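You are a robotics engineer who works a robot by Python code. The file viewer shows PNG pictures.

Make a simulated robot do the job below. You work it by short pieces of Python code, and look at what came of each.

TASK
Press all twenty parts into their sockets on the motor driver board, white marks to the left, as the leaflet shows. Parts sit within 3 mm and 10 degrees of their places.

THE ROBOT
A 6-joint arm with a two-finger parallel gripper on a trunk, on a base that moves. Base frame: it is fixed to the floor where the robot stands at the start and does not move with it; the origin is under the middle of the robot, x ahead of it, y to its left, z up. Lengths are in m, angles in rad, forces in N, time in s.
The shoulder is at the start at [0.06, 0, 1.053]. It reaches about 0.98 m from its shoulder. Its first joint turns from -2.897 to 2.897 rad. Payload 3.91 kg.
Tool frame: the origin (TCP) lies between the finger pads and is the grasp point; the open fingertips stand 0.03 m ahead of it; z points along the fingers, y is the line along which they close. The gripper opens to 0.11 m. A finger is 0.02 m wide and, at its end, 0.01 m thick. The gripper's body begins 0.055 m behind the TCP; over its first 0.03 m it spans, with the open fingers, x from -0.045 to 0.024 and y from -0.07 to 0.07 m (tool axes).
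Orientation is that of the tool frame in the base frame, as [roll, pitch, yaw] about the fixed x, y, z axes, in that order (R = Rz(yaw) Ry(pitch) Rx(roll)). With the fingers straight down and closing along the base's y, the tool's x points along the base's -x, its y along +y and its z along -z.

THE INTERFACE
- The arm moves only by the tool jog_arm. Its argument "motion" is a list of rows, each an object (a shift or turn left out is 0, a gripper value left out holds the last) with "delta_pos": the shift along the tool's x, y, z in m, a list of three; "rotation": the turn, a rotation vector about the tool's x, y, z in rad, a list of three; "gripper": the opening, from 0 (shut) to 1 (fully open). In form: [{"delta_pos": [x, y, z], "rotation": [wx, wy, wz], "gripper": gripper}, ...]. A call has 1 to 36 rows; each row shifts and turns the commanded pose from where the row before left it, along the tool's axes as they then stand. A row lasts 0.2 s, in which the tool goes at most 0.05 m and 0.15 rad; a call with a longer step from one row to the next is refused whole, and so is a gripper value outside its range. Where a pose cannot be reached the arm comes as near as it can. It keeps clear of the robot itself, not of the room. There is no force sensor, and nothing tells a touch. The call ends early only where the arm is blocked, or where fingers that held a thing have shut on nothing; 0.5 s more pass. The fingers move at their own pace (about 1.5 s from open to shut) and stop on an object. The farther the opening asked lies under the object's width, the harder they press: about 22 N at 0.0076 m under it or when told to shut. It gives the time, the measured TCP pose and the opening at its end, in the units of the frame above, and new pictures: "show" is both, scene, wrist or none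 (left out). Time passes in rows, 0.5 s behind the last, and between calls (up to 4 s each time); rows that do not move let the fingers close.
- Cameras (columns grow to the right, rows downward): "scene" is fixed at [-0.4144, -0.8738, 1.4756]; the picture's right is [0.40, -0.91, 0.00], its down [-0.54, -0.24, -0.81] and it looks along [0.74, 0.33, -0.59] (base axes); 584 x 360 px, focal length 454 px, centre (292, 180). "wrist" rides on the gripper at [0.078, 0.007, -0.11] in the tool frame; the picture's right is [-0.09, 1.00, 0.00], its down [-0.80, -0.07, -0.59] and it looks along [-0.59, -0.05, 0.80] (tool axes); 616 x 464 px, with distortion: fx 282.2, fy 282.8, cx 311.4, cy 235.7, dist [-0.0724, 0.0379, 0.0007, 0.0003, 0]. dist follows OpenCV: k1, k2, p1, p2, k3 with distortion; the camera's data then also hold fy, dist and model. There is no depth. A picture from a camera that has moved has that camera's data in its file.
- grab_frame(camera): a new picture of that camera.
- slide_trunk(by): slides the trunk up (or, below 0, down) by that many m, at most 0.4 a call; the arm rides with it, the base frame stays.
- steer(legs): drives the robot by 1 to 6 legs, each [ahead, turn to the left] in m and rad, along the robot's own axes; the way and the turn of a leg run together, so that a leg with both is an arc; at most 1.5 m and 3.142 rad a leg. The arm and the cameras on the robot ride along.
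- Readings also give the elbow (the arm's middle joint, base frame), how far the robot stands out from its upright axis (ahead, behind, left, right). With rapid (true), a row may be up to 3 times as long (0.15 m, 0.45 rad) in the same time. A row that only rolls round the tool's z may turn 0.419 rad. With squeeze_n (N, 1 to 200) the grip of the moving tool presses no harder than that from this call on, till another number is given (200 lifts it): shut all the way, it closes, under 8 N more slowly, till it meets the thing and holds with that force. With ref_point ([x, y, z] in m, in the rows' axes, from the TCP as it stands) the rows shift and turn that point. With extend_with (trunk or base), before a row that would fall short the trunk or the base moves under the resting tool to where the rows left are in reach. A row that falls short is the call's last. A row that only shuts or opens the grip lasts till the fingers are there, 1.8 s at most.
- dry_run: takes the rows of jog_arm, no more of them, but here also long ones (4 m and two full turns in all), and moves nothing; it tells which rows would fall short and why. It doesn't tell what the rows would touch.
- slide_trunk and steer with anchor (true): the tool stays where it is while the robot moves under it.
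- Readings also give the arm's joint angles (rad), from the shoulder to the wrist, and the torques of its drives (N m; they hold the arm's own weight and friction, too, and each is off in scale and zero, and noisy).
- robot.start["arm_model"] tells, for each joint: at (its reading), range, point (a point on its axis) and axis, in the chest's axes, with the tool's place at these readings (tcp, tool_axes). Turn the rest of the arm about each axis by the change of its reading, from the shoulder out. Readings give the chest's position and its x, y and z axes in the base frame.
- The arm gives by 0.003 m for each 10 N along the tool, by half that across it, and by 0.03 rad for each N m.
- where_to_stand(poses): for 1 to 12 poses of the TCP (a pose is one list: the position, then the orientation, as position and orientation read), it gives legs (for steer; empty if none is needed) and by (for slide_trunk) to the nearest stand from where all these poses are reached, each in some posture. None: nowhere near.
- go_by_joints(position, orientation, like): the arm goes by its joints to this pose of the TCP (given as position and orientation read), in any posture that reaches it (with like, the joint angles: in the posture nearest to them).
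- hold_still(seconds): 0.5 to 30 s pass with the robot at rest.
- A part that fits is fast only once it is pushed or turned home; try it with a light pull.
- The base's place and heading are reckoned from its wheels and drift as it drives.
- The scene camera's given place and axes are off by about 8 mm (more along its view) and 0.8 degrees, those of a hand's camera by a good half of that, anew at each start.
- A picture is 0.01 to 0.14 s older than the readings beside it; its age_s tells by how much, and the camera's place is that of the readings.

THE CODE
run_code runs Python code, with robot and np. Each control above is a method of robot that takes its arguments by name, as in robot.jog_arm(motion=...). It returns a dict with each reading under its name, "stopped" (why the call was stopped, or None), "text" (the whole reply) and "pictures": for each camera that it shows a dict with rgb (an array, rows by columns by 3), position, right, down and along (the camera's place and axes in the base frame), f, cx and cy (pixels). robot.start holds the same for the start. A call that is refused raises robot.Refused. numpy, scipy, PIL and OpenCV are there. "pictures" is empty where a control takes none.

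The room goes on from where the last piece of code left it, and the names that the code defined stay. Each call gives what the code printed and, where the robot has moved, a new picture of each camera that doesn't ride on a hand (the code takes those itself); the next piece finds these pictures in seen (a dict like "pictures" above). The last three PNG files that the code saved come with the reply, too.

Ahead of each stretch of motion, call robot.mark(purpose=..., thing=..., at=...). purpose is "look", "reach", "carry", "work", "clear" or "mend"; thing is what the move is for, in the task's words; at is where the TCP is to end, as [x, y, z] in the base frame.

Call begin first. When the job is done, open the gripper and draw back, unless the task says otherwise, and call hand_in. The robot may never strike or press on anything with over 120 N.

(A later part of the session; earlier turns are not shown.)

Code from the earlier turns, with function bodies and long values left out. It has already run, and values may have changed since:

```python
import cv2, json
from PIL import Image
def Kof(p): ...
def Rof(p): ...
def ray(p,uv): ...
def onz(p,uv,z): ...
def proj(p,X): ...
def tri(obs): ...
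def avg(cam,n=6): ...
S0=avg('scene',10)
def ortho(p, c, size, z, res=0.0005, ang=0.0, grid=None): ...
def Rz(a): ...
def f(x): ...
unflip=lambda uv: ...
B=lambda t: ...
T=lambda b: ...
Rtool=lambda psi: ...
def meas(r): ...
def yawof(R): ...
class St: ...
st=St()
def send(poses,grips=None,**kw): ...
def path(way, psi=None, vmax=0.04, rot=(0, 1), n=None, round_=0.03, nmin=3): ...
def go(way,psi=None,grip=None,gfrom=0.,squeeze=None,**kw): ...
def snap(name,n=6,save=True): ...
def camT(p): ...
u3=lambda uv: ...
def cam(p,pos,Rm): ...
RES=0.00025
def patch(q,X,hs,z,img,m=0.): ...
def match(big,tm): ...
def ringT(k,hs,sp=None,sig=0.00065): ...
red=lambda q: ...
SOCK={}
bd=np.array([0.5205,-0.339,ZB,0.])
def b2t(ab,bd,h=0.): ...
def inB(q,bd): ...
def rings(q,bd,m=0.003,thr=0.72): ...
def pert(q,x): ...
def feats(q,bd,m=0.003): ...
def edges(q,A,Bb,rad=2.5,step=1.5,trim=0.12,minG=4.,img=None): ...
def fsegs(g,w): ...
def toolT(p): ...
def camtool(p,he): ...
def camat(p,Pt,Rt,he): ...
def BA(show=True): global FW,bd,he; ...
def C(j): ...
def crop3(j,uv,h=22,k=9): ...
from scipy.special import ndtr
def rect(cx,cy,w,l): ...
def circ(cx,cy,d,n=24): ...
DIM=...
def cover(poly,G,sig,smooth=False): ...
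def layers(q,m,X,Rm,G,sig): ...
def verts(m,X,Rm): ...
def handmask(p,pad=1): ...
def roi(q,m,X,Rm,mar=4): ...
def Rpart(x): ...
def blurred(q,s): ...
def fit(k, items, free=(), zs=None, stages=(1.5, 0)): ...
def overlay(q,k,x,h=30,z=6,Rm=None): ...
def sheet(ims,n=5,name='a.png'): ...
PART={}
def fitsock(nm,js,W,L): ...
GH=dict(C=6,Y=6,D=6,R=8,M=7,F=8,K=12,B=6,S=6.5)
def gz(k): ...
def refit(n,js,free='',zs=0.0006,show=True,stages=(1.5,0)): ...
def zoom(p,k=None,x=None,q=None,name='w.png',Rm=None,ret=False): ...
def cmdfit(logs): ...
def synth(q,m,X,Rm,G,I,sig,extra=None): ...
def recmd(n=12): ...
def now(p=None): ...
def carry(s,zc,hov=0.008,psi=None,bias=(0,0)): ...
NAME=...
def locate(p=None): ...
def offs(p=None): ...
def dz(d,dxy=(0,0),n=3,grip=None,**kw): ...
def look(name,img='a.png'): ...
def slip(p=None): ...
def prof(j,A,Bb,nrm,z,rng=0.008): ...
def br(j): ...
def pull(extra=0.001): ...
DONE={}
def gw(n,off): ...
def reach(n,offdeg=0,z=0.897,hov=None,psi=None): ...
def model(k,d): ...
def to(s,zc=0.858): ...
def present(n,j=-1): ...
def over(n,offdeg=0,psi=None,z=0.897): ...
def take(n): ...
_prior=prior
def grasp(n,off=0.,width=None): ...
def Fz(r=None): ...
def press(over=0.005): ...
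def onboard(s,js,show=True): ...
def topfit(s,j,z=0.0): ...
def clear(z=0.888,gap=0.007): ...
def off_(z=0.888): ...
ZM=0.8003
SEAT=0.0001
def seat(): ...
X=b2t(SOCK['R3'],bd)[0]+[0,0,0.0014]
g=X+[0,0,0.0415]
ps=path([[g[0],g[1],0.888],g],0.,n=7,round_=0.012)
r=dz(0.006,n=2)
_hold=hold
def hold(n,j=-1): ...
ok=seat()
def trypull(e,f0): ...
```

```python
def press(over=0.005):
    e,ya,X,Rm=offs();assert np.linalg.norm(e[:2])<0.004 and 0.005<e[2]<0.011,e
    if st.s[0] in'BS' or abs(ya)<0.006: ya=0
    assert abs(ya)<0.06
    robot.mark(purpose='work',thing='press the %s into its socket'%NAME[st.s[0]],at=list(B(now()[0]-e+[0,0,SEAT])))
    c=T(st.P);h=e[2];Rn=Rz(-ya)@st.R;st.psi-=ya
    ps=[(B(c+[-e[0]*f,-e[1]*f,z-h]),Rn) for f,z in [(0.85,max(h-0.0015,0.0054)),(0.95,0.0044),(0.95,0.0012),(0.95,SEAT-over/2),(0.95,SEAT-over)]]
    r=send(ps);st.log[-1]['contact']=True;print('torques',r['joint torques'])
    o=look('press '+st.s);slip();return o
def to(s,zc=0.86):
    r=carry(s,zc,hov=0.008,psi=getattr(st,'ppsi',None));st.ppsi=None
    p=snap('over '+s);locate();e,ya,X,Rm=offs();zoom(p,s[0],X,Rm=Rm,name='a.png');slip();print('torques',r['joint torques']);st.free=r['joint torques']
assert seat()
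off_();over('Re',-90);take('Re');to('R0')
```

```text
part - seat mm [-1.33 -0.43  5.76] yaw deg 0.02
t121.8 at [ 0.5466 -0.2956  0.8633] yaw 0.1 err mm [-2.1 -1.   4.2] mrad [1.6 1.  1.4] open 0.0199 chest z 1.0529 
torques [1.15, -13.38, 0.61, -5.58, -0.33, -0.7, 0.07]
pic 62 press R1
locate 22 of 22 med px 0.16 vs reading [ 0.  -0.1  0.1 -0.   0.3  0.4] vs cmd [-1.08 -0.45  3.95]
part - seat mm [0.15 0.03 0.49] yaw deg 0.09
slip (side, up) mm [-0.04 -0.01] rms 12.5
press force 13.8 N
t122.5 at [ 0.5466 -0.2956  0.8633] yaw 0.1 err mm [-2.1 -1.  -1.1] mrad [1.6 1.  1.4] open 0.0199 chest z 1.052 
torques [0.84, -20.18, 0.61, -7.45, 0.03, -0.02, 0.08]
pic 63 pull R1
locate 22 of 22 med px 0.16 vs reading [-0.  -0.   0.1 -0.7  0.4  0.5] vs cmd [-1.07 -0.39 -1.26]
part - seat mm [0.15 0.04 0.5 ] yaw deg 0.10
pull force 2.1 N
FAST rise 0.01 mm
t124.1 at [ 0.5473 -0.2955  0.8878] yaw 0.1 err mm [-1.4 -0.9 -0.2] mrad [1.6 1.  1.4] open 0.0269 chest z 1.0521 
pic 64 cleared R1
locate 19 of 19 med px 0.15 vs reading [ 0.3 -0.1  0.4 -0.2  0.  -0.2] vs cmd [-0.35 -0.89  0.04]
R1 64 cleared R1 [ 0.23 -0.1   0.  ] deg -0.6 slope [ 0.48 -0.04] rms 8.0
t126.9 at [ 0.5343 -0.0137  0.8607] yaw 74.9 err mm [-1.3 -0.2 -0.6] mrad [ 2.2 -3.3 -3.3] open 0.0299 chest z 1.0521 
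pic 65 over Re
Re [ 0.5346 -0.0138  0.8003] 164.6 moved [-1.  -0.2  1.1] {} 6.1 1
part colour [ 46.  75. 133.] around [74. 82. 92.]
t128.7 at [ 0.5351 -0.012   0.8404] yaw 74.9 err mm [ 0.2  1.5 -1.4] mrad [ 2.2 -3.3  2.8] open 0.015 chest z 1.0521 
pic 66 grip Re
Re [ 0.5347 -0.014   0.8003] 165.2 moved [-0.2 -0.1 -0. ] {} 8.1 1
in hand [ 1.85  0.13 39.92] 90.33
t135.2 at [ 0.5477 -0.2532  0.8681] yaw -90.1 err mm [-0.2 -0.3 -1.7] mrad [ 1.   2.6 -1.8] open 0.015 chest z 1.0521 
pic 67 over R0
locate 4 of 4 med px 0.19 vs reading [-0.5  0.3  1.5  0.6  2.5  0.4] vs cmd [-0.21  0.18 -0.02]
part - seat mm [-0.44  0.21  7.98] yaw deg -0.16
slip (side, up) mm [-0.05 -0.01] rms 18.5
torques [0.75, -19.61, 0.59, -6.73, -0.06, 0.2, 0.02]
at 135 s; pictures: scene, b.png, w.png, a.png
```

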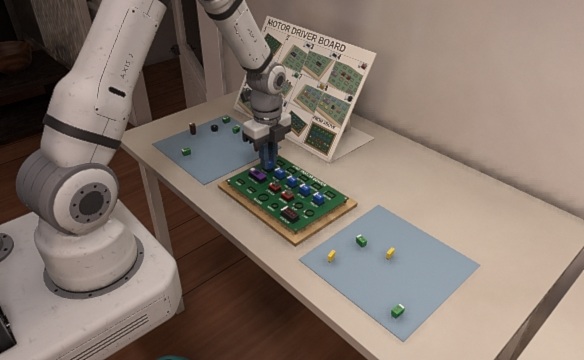

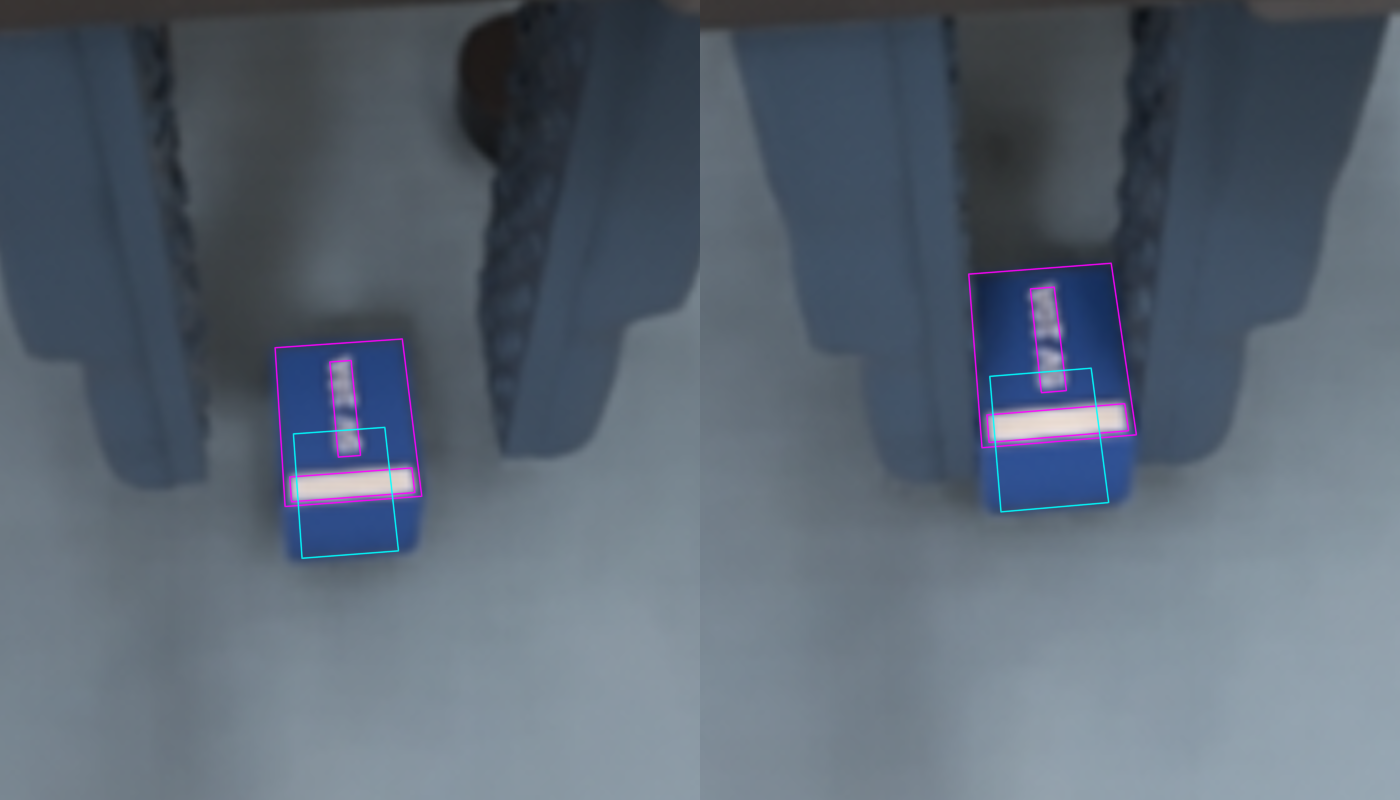

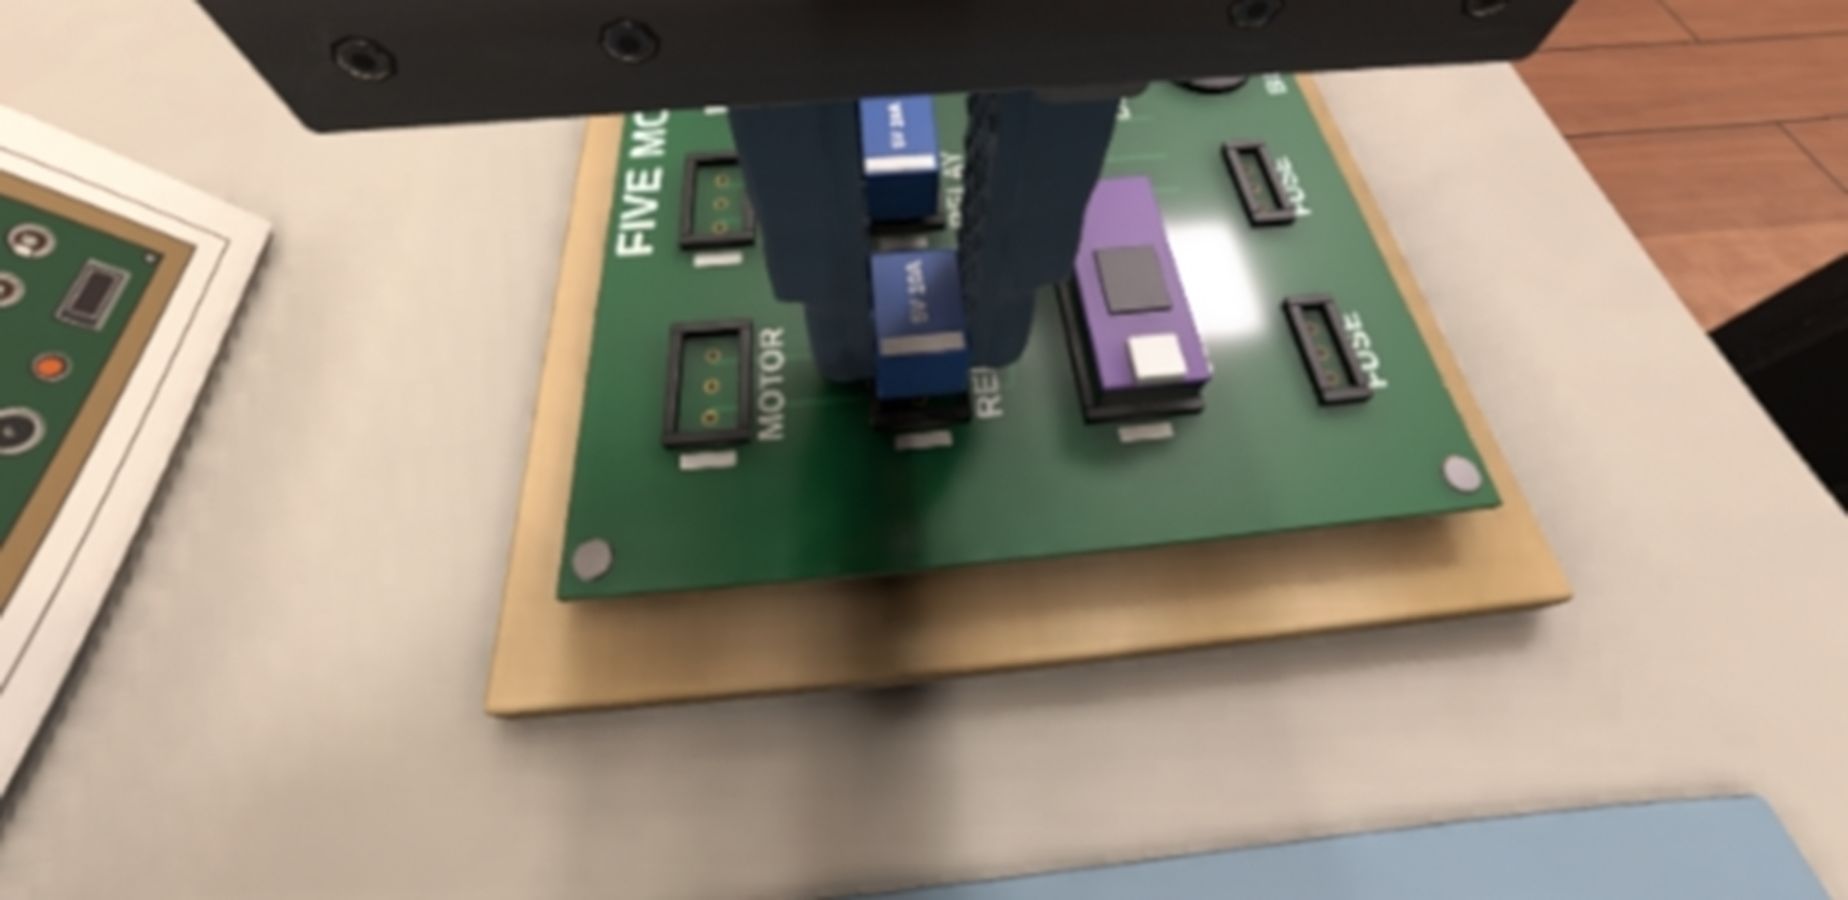

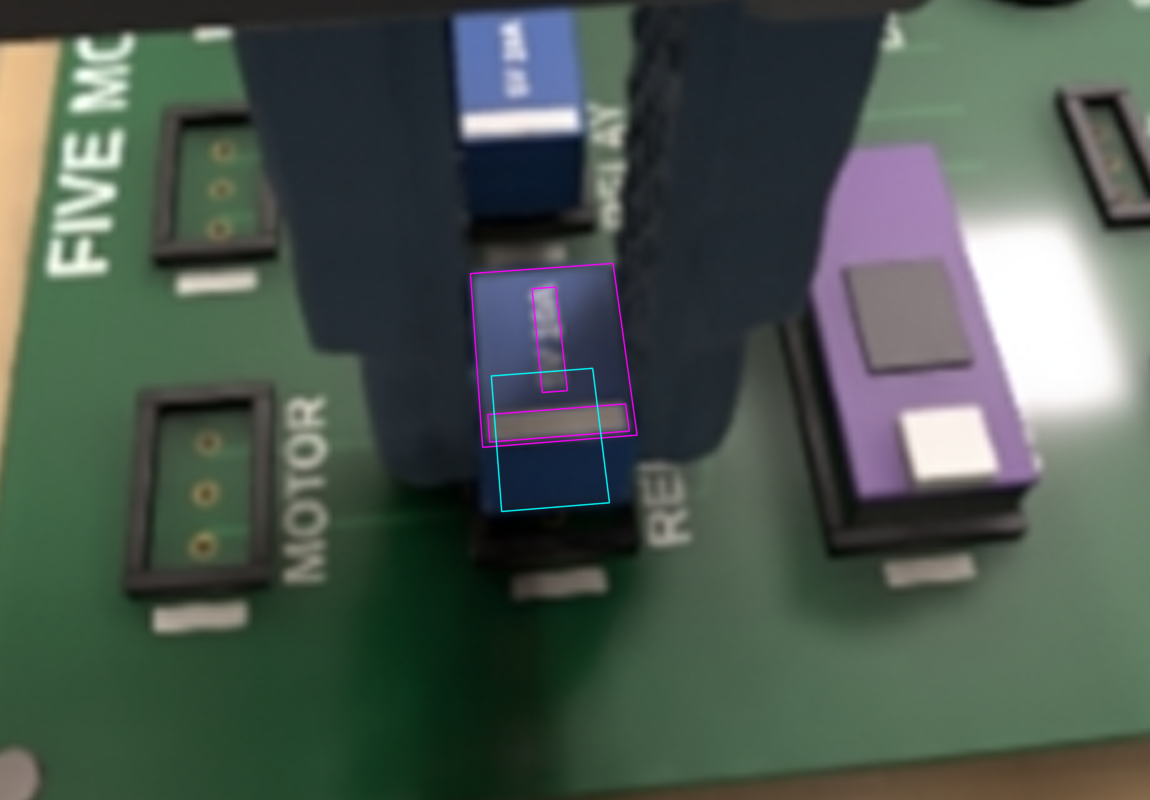

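```python
def grid(hs):
    a=np.arange(-round(hs[0]/RES),round(hs[0]/RES)+1)*RES; b=np.arange(-round(hs[1]/RES),round(hs[1]/RES)+1)*RES; bb,aa=np.meshgrid(b,a);return aa,bb
hsM=(0.0075,0.003);aa,bb=grid(hsM);TM=(ndtr((0.0052-abs(aa))/.0006)*ndtr((0.0015-abs(bb))/.0006)).astype(np.float32)
hsS=(0.0048,0.0048);aa,bb=grid(hsS);TS=ndtr((0.0033-np.hypot(aa,bb))/.0006).astype(np.float32)
EX={}
for s,X in SOCK.items():
    if s[0] in'FBS': continue
    EX['m'+s]=dict(X=np.r_[X+[0,dict(M=15,R=14.5,C=27,D=16,K=13,Y=24.3)[s[0]]/1000],0],hs=hsM,T=TM)
for i,(a,b) in enumerate([(1,1),(1,-1),(-1,1),(-1,-1)]): EX['s%d'%i]=dict(X=np.array([a*.079,b*.119,0.001]),hs=hsS,T=TS)
def exfe(q,m):
    qb=inB(q,bd);o={};hm=handmask(q,0).astype(np.float32)
    for nm,t in EX.items():
        X=t['X'];v=X-qb['position']
        if nm[0]=='m' and v[1]/-v[2]>0.05: continue
        big,uv=patch(qb,X,t['hs'],X[2],red(q),m)
        if uv.min()<1 or uv[...,0].max()>614 or uv[...,1].max()>275 or patch(qb,X,t['hs'],X[2],hm)[0].mean()>0.03: continue
        d,c=match(big,t['T'])
        if c>0.9: o[nm]=proj(qb,X+[*d,0])[0]
    return o
good=[j for j,p in enumerate(st.pics) if j>=23 and len(p.get('obs',{}))>=12]+[1,2,7,17,20]
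O={j:exfe(C(j),0.002) for j in good}
for nm,t in list(EX.items()):
    ob=[(inB(C(j),bd),O[j][nm]) for j in good if nm in O[j]]
    if len(ob)<1: print(nm,'none');t['n']=0;continue
    if nm[0]=='s': X,_=tri(ob)
    else: X=t['X']
    Xs=np.array([onz(q,uv,X[2])[0] for q,uv in ob]);X=np.median(Xs,0);print(nm,len(ob),((X-t['X'])*1000).round(2),(Xs.std(0)*1000).round(2));t['X']=X;t['n']=len(ob)
```

```text
mM0 none
mM1 none
mM2 1 [ 0.16 -0.3   0.  ] [0. 0. 0.]
mM3 5 [ 0.26 -0.17  0.  ] [0.11 0.07 0.  ]
mM4 9 [ 0.11 -0.25  0.  ] [0.08 0.04 0.  ]
mR0 none
mR1 2 [ 0.1  -0.14  0.  ] [0.09 0.01 0.  ]
mR2 5 [ 0.2  -0.31  0.  ] [0.04 0.02 0.  ]
mR3 13 [-0.01 -0.22  0.  ] [0.23 0.05 0.  ]
mR4 16 [-0.06 -0.23  0.  ] [0.15 0.05 0.  ]
mC0 none
mD0 7 [-0.15 -0.13  0.  ] [0.11 0.06 0.  ]
mD1 13 [-0.14 -0.16  0.  ] [0.11 0.03 0.  ]
mK0 20 [-0.08 -0.14  0.  ] [0.05 0.04 0.  ]
mK1 32 [-0.03 -0.15  0.  ] [0.05 0.03 0.  ]
mY0 16 [-0.04 -0.42  0.  ] [0.12 0.06 0.  ]
s0 1 [-139.25  -72.    157.28] [0. 0. 0.]
s1 2 [ 1.61 -0.41 -0.07] [0.02 0.02 0.  ]
s2 2 [ -1.39 -24.14  35.  ] [0. 0. 0.]
s3 3 [ 2.02 -1.34 -1.89] [0.03 0.04 0.  ]
at 135 s; pictures: none, as the robot has not moved
```

```python
EX={}
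for s,X in SOCK.items():
    if s[0] not in'FBS': EX['m'+s]=dict(X=np.r_[X+[0,dict(M=14.77,R=14.27,C=26.95,D=15.85,K=12.86,Y=23.9)[s[0]]/1000],0],hs=hsM,T=TM)
_feats=feats
def feats(q,bd,m=0.003):
    o=_feats(q,bd,m);o={k:v for k,v in o.items() if not(k[0]=='r' and k[1:] in DONE)}
    o.update({k:(EX[k]['X'][:2],uv) for k,uv in exfe(q,m).items()});return o
locate();print(list(st.pics[-1]['obs']));e,ya,_,_=offs()
assert np.linalg.norm(e[:2])<0.0015
ok=seat()
if ok: off_()
```

```text
locate 6 of 7 med px 0.36 vs reading [-0.1 -0.3  0.2 -1.3  4.2 -1.5] vs cmd [ 0.23 -0.46 -1.26]
['rM0', 'rM1', 'tT0', 'mM0', 'mR0', 'mC0']
part - seat mm [-0.06 -0.51  6.74] yaw deg -0.27
part - seat mm [-0.06 -0.51  6.74] yaw deg -0.27
t136.4 at [ 0.5469 -0.2524  0.8633] yaw -90.1 err mm [-1.   0.1  5.1] mrad [ 1.   1.6 -1.8] open 0.015 chest z 1.0536 
torques [0.04, -12.6, 0.6, -4.91, 0.12, -0.39, 0.0]
pic 68 press R0
locate 5 of 7 med px 0.46 vs reading [-0.1  0.4  0.5  0.1  3.2 -1.3] vs cmd [0.07 0.34 5.8 ]
part - seat mm [-0.05  0.84  2.16] yaw deg -0.20
slip (side, up) mm [-0.06 -0.01] rms 19.0
press force 16.1 N
NOT DOWN
at 136 s; pictures: scene, a.png
```

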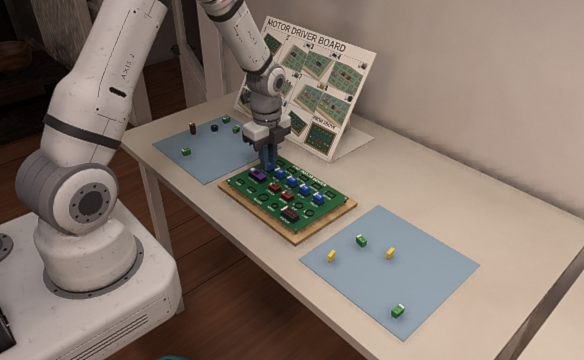

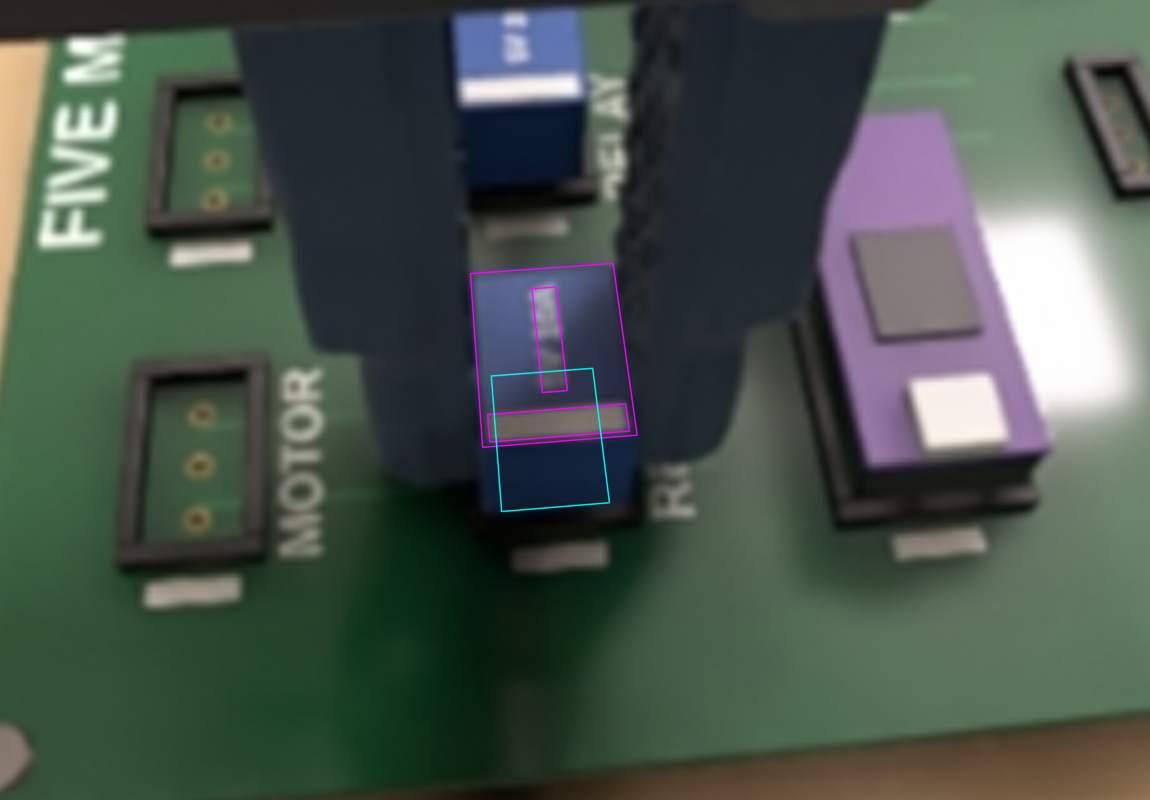

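```python
for j in(67,68):
    q=C(j);o=feats(q,bd,0.002);qb=inB(q,bd)
    print(j,{k:tuple(((onz(qb,v[1],0)[0][:2]-v[0])*1000).round(2).tolist()) for k,v in o.items()}, _prior(st.pics[j])[0],T(st.pics[j]['P']))
print(_prior(st.pics[66])[0],T(st.pics[66]['P']),_prior(st.pics[65])[0])
ims=[]
for j in(68,64,17):
    im=ortho(inB(C(j),bd),(0.0,0.075),(0.11,0.18),0,0.00018).copy()
    for X in list(SOCK.values())+[t['X'][:2] for t in EX.values()]:
        cv2.drawMarker(im,(int(round((0.075-X[1])/0.00018+im.shape[1]/2)),int(round(-X[0]/0.00018+im.shape[0]/2))),(255,0,0),cv2.MARKER_CROSS,30,1)
    ims.append(im)
Image.fromarray(np.hstack(ims)).save('a.png')
```

```text
67 {'rM0': (0.06, 0.04), 'rM1': (0.02, 0.02), 'tF1': (1.07, 0.17), 'tT0': (-0.1, -0.12), 'mM0': (0.23, 0.04), 'mR0': (-0.3, -0.01), 'mC0': (-0.2, -0.11)} [ 0.5482 -0.2531  0.8683] [ 0.5477 -0.2532  0.8681]
68 {'rM0': (0.04, 0.02), 'rM1': (0.01, 0.01), 'tM0': (-0.17, -0.21), 'tF1': (0.72, -0.05), 'tT0': (-0.04, -0.14), 'mM0': (0.24, 0.14), 'mR0': (-0.52, 0.08)} [ 0.5481 -0.2525  0.8635] [ 0.5469 -0.2524  0.8633]
[ 0.5352 -0.0123  0.8402] [ 0.5351 -0.012   0.8404] [ 0.5342 -0.0148  0.8609]
at 136 s; pictures: a.png
```

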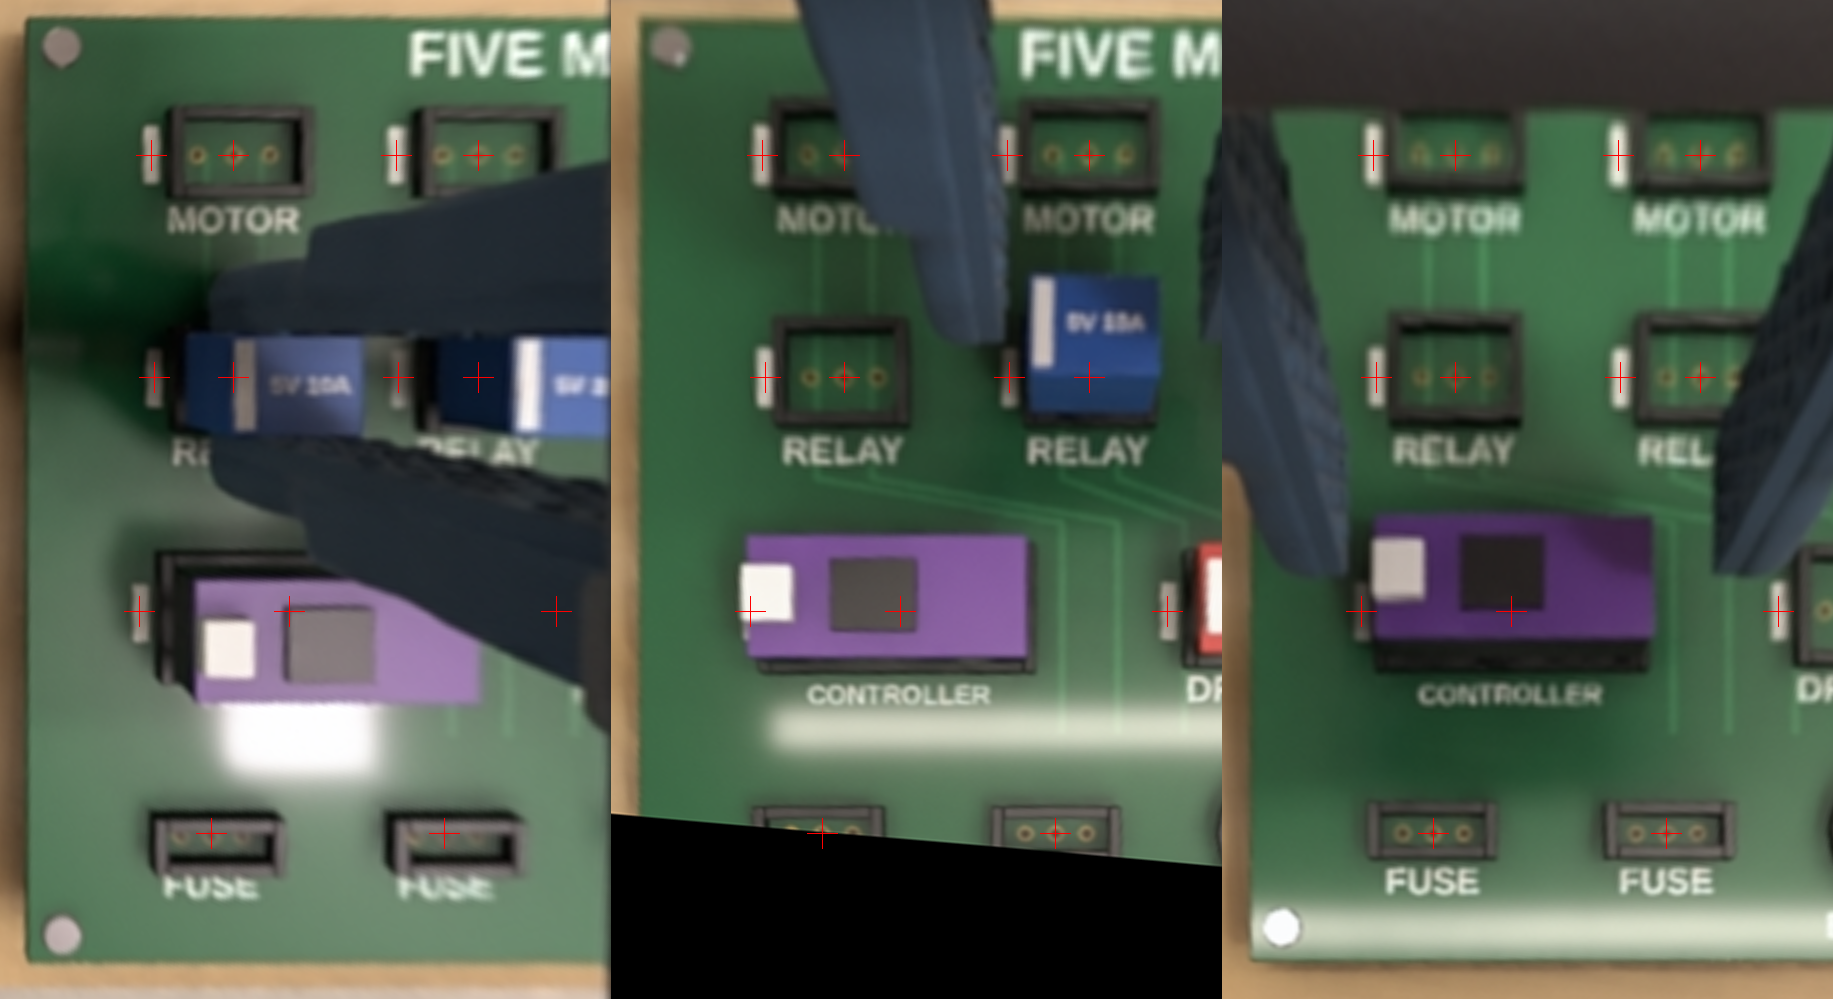

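```python
_feats2=feats
def feats(q,bd,m=0.003):
    o=_feats2(q,bd,m);c=inB(q,bd)['position']
    return {k:v for k,v in o.items() if not(k[0]=='t' and k[1]!='T' and (v[0][0]-c[0])/c[2]<-0.3) and not(k[:2]=='rF' and abs(v[0][0]-c[0])/c[2]>0.35)}
locate(st.pics[67]);offs(st.pics[67]);locate();print(list(st.pics[-1]['obs']));e,ya,_,_=offs()
x=topfit('C0',68);x=topfit('C0',67)
```

```text
locate 6 of 6 med px 0.17 vs reading [-0.3 -0.5 -0.2 -0.5 -0.4 -0.7] vs cmd [ 0.04 -0.63 -1.68]
part - seat mm [-0.07 -0.65  6.32] yaw deg -0.22
locate 6 of 6 med px 0.34 vs reading [-0.  -0.1 -0.7 -1.1 -0.3 -0.7] vs cmd [ 0.16 -0.15  4.65]
['rM0', 'rM1', 'tM0', 'tT0', 'mM0', 'mR0']
part - seat mm [0.18 0.3  1.01] yaw deg -0.17
C0 68 press R0 [ 0.23 -0.04  0.  ] deg -0.5 slope [-0.37 -0.61] rms 10.8
C0 67 over R0 [0.13 0.06 0.  ] deg -0.3 slope [-0.36 -0.58] rms 10.3
at 136 s; pictures: none, as the robot has not moved
```

```python
ok=trypull(e,-0.00168)
a,b=st.pics[68]['obs'],st.pics[-1]['obs'];print({k:(b[k][1]-a[k][1]).round(2) for k in a if k in b})
```

```text
t137.2 at [ 0.5469 -0.2524  0.8633] yaw -90.1 err mm [-1.   0.1 -0.9] mrad [-1.   1.6 -1.8] open 0.015 chest z 1.0526 
torques [0.44, -20.79, 0.47, -7.54, 0.05, 0.1, 0.03]
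pic 69 pull R0
locate 6 of 6 med px 0.33 vs reading [-0.  -0.1 -0.7 -1.1 -0.3 -0.8] vs cmd [ 0.18 -0.13 -1.4 ]
part - seat mm [0.18 0.27 0.95] yaw deg -0.17
pull force 2.3 N
FAST rise -0.06 mm
{'rM0': array([0.01, 0.01]), 'rM1': array([ 0.02, -0.02]), 'tM0': array([0.01, 0.  ]), 'tT0': array([ 0.02, -0.  ]), 'mM0': array([0.02, 0.01]), 'mR0': array([0.01, 0.  ])}
at 137 s; pictures: scene, a.png
```

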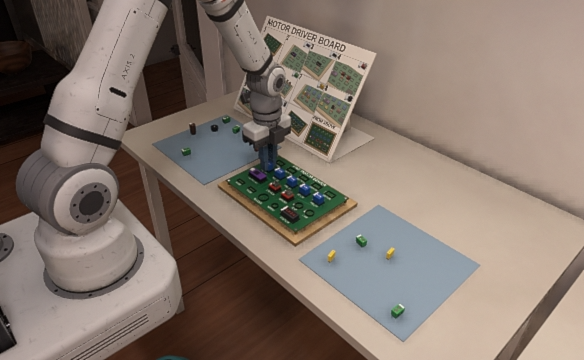

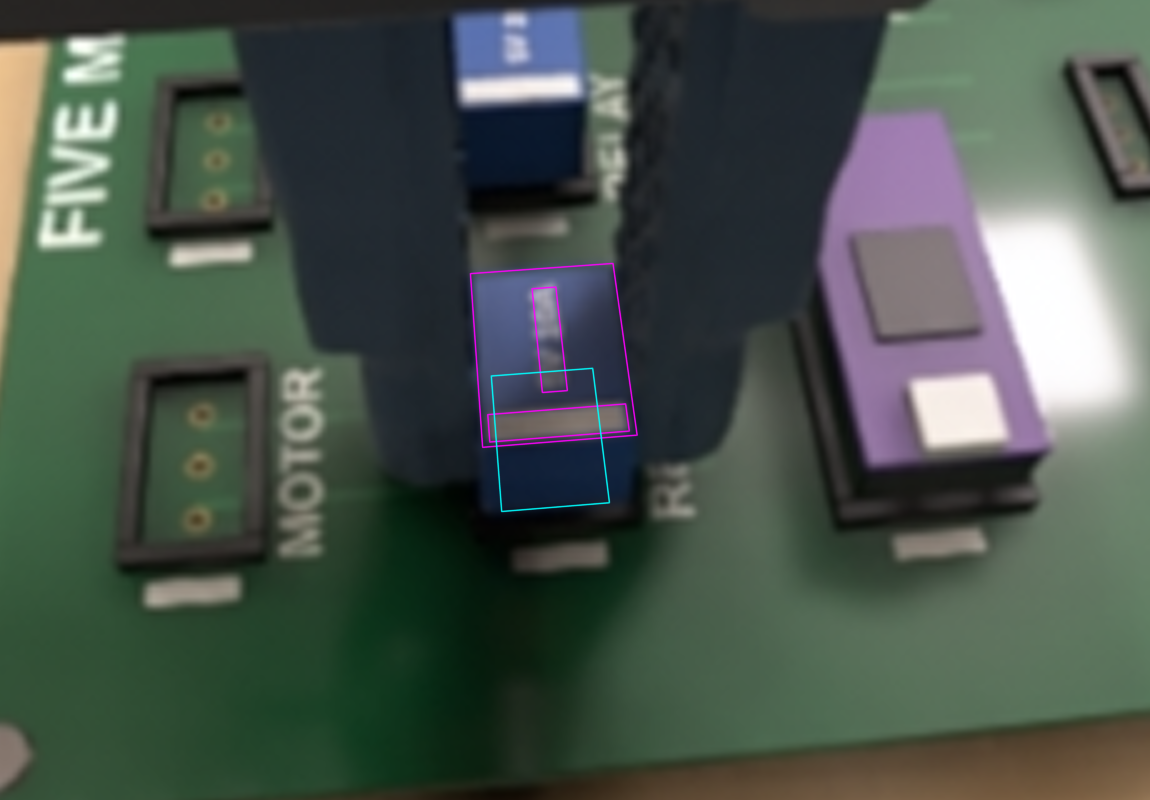

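```python
try: off_()
except AssertionError as ex: print(ex)
print('leaflet foot',onz(C(67),u3((272,228)),0.80)[0])
Sc=camT(S0)
b=onz(Sc,np.array([990,480])/3,0.81)[0];d=ray(Sc,np.array([1130,162])/3)[0];t=Sc['position']+d*(b[1]-Sc['position'][1])/d[1];print(b,t,np.rad2deg(np.arctan2(t[0]-b[0],t[2]-b[2])))
b=onz(Sc,np.array([702,322])/3,0.81)[0];d=ray(Sc,np.array([800,47])/3)[0];t=Sc['position']+d*(b[1]-Sc['position'][1])/d[1];print(b,t,np.rad2deg(np.arctan2(t[0]-b[0],t[2]-b[2])))
xs,dd,rms,nv=fit('M',[(PART['Ma'],[C(25)]),(PART['Me'],[C(18)]),(PART['Ma'],[C(38)])],'W L my ml mw s1 s2 sd'.split(),zs=(ZM,0.0002),stages=(1,0));DIM['M'].update(dd);print(xs,dd,rms)
```

```text
t138.6 at [ 0.5478 -0.2526  0.8866] yaw -90.1 err mm [-0.1 -0.2 -1.4] mrad [-1.   1.6 -1.8] open 0.022 chest z 1.0527 
pic 70 cleared R0
locate 7 of 7 med px 0.15 vs reading [-0.6 -0.5  0.2 -0.6 -0.5 -2. ] vs cmd [ 0.3  0.2 -1.1]
R0 70 cleared R0 [ 0.22 -0.17  0.  ] deg -0.1 slope [-0.05 -0.48] rms 10.4
leaflet foot [ 0.7079 -0.3134  0.8   ]
[ 0.7251 -0.2945  0.81  ] [ 0.8772 -0.2945  1.0612] 31.184259638514007
[0.7206 0.1242 0.81  ] [0.8681 0.1242 1.0684] 29.713959908692317
[array([ 0.5355, -0.5677,  0.8004, -0.1705]), array([ 0.4502, -0.0236,  0.8003,  1.4327]), array([ 0.5347, -0.5675,  0.8003, -0.1698])] {'W': 12.65, 'L': 21.49, 'my': 8.62, 'ml': 3.05, 'mw': 10.9, 's1': 2.61, 's2': -5.82, 'sd': 6.52} 6.133110380745247
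at 139 s; pictures: scene, a.png
```

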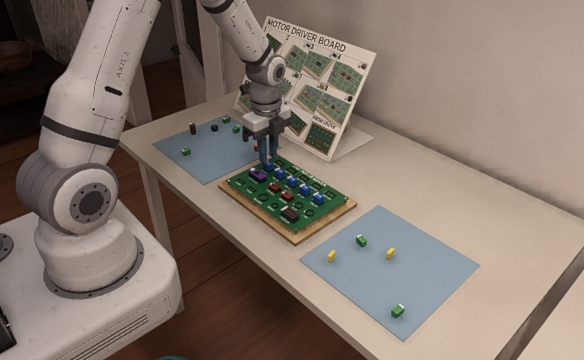

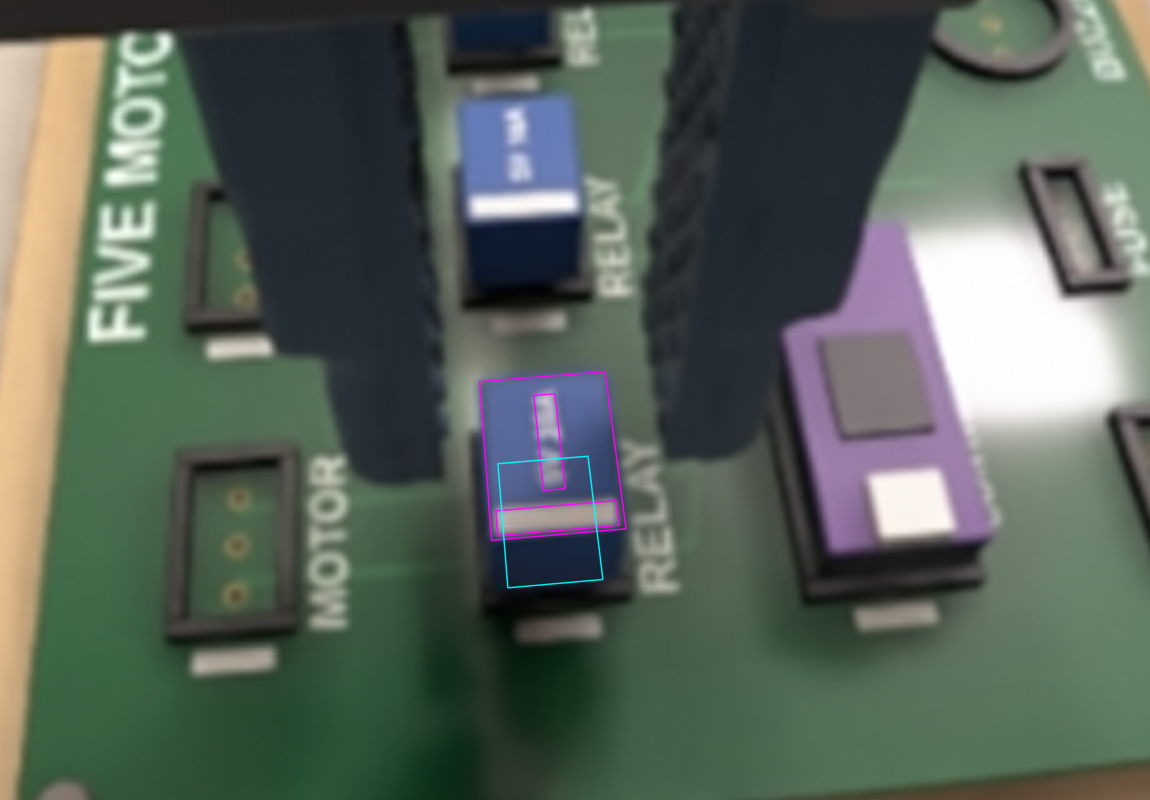

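```python
over('Md');take('Md');to('M0')
```

```text
t141.1 at [ 0.6234 -0.0189  0.8596] yaw -74.4 err mm [ 0.2 -0.5  1.1] mrad [-1.2  4.4  0.9] open 0.0361 chest z 1.0527 
pic 71 over Md
Md [ 0.6226 -0.019   0.8003] -74.1 moved [-0.6 -0.6  0.1] {} 7.6 1
part colour [ 90. 118.  87.] around [ 89. 100. 107.]
Traceback (most recent call last):
  File "code68", line 1, in <module>
    over('Md');take('Md');to('M0')
    ~~~~^^^^^^
  File "code49", line 11, in over
    assert present(n) and np.linalg.norm((PART[n]-old)[:2])<0.0045 and abs(PART[n][3]-old[3])<0.1,'part is not where expected'
           ^^^^^^^^^^^^^^^^^^^^^^^^^^^^^^^^^^^^^^^^^^^^^^^^^^^^^^^^^^^^^^^^^^^^^^^^^^^^^^^^^^^^^^
AssertionError: part is not where expected
at 141 s; pictures: scene, w.png, a.png
```

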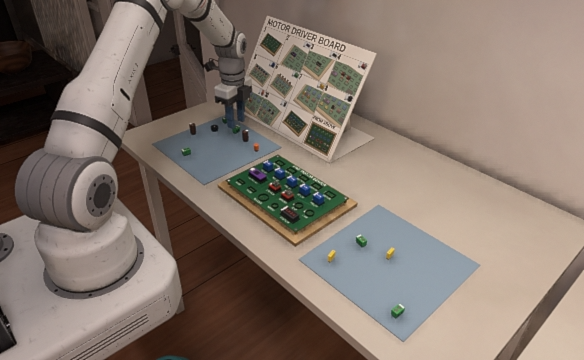

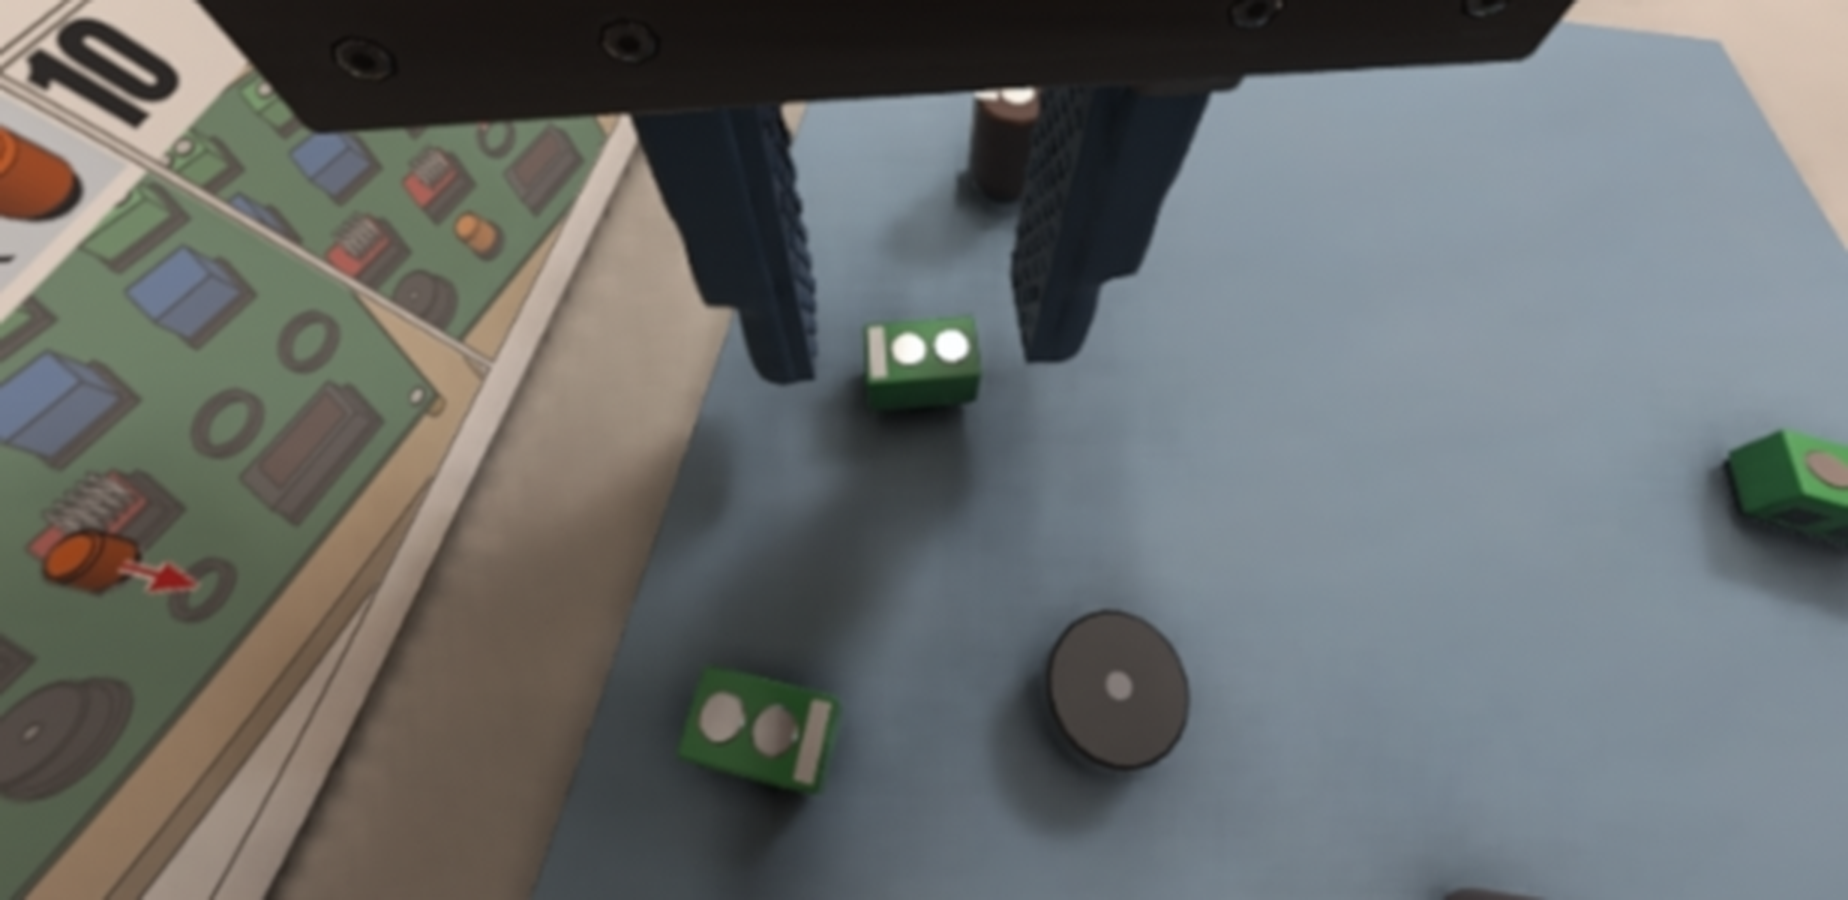

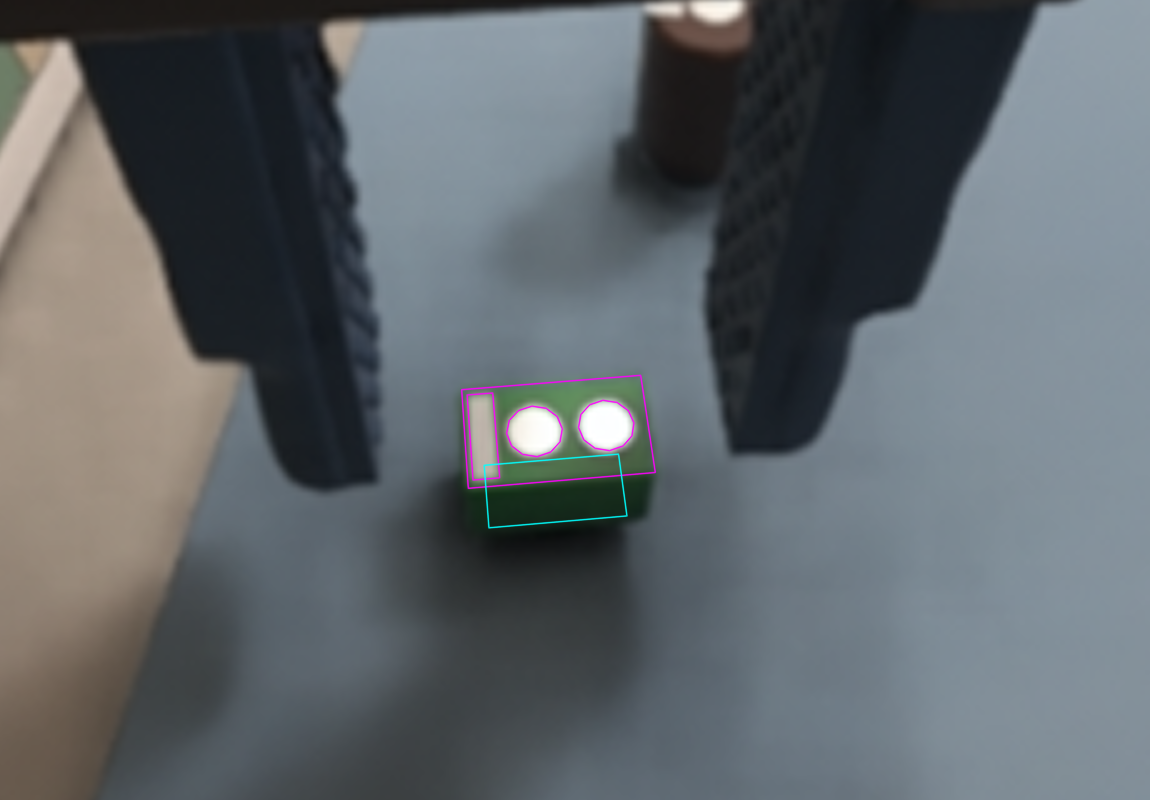

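```python
def present(n,j=-1):
    q=C(j);k=n[0];x=PART[n];m=model(k,DIM[k]);G,I=roi(q,m,x[:3],Rpart(x),6);Ls,tot=layers(q,m,x[:3],Rpart(x),G,.5)
    d=np.median(np.linalg.norm(I[tot>.95]-np.median(I[tot<.02],0),axis=1));print('contrast %.0f'%d);return d>28
refit('Mc',[71],zs=0.0001)
take('Md');to('M0')
```

```text
Mc [0.6358 0.0486 0.8003] 89.0 moved [-0.3 -0.6 -0.5] {} 6.8 1
t142.8 at [ 0.6234 -0.0188  0.8394] yaw -74.4 err mm [ 0.9  0.2 -0.9] mrad [-1.2  4.4 -3.3] open 0.0211 chest z 1.0527 
pic 72 grip Md
Md [ 0.6236 -0.0194  0.8003] -74.6 moved [ 0.2 -0.6 -0. ] {} 8.9 1
in hand [-0.82 -0.02 38.77] -0.22
t145.9 at [ 0.5879 -0.2526  0.8662] yaw -0.0 err mm [ 0.9 -1.5 -2.5] mrad [-1.6  4.  -1.6] open 0.0211 chest z 1.0527 
pic 73 over M0
locate 20 of 20 med px 0.18 vs reading [ 0.4 -0.1  0.1  0.6  0.4 -0.9] vs cmd [ 0.67 -1.27 -1.86]
part - seat mm [ 0.49 -1.3   6.14] yaw deg -0.21
slip (side, up) mm [-0.22  0.07] rms 31.2
torques [0.37, -21.2, 0.68, -7.28, 0.09, 0.08, 0.04]
at 146 s; pictures: scene, b.png, w.png, a.png
```

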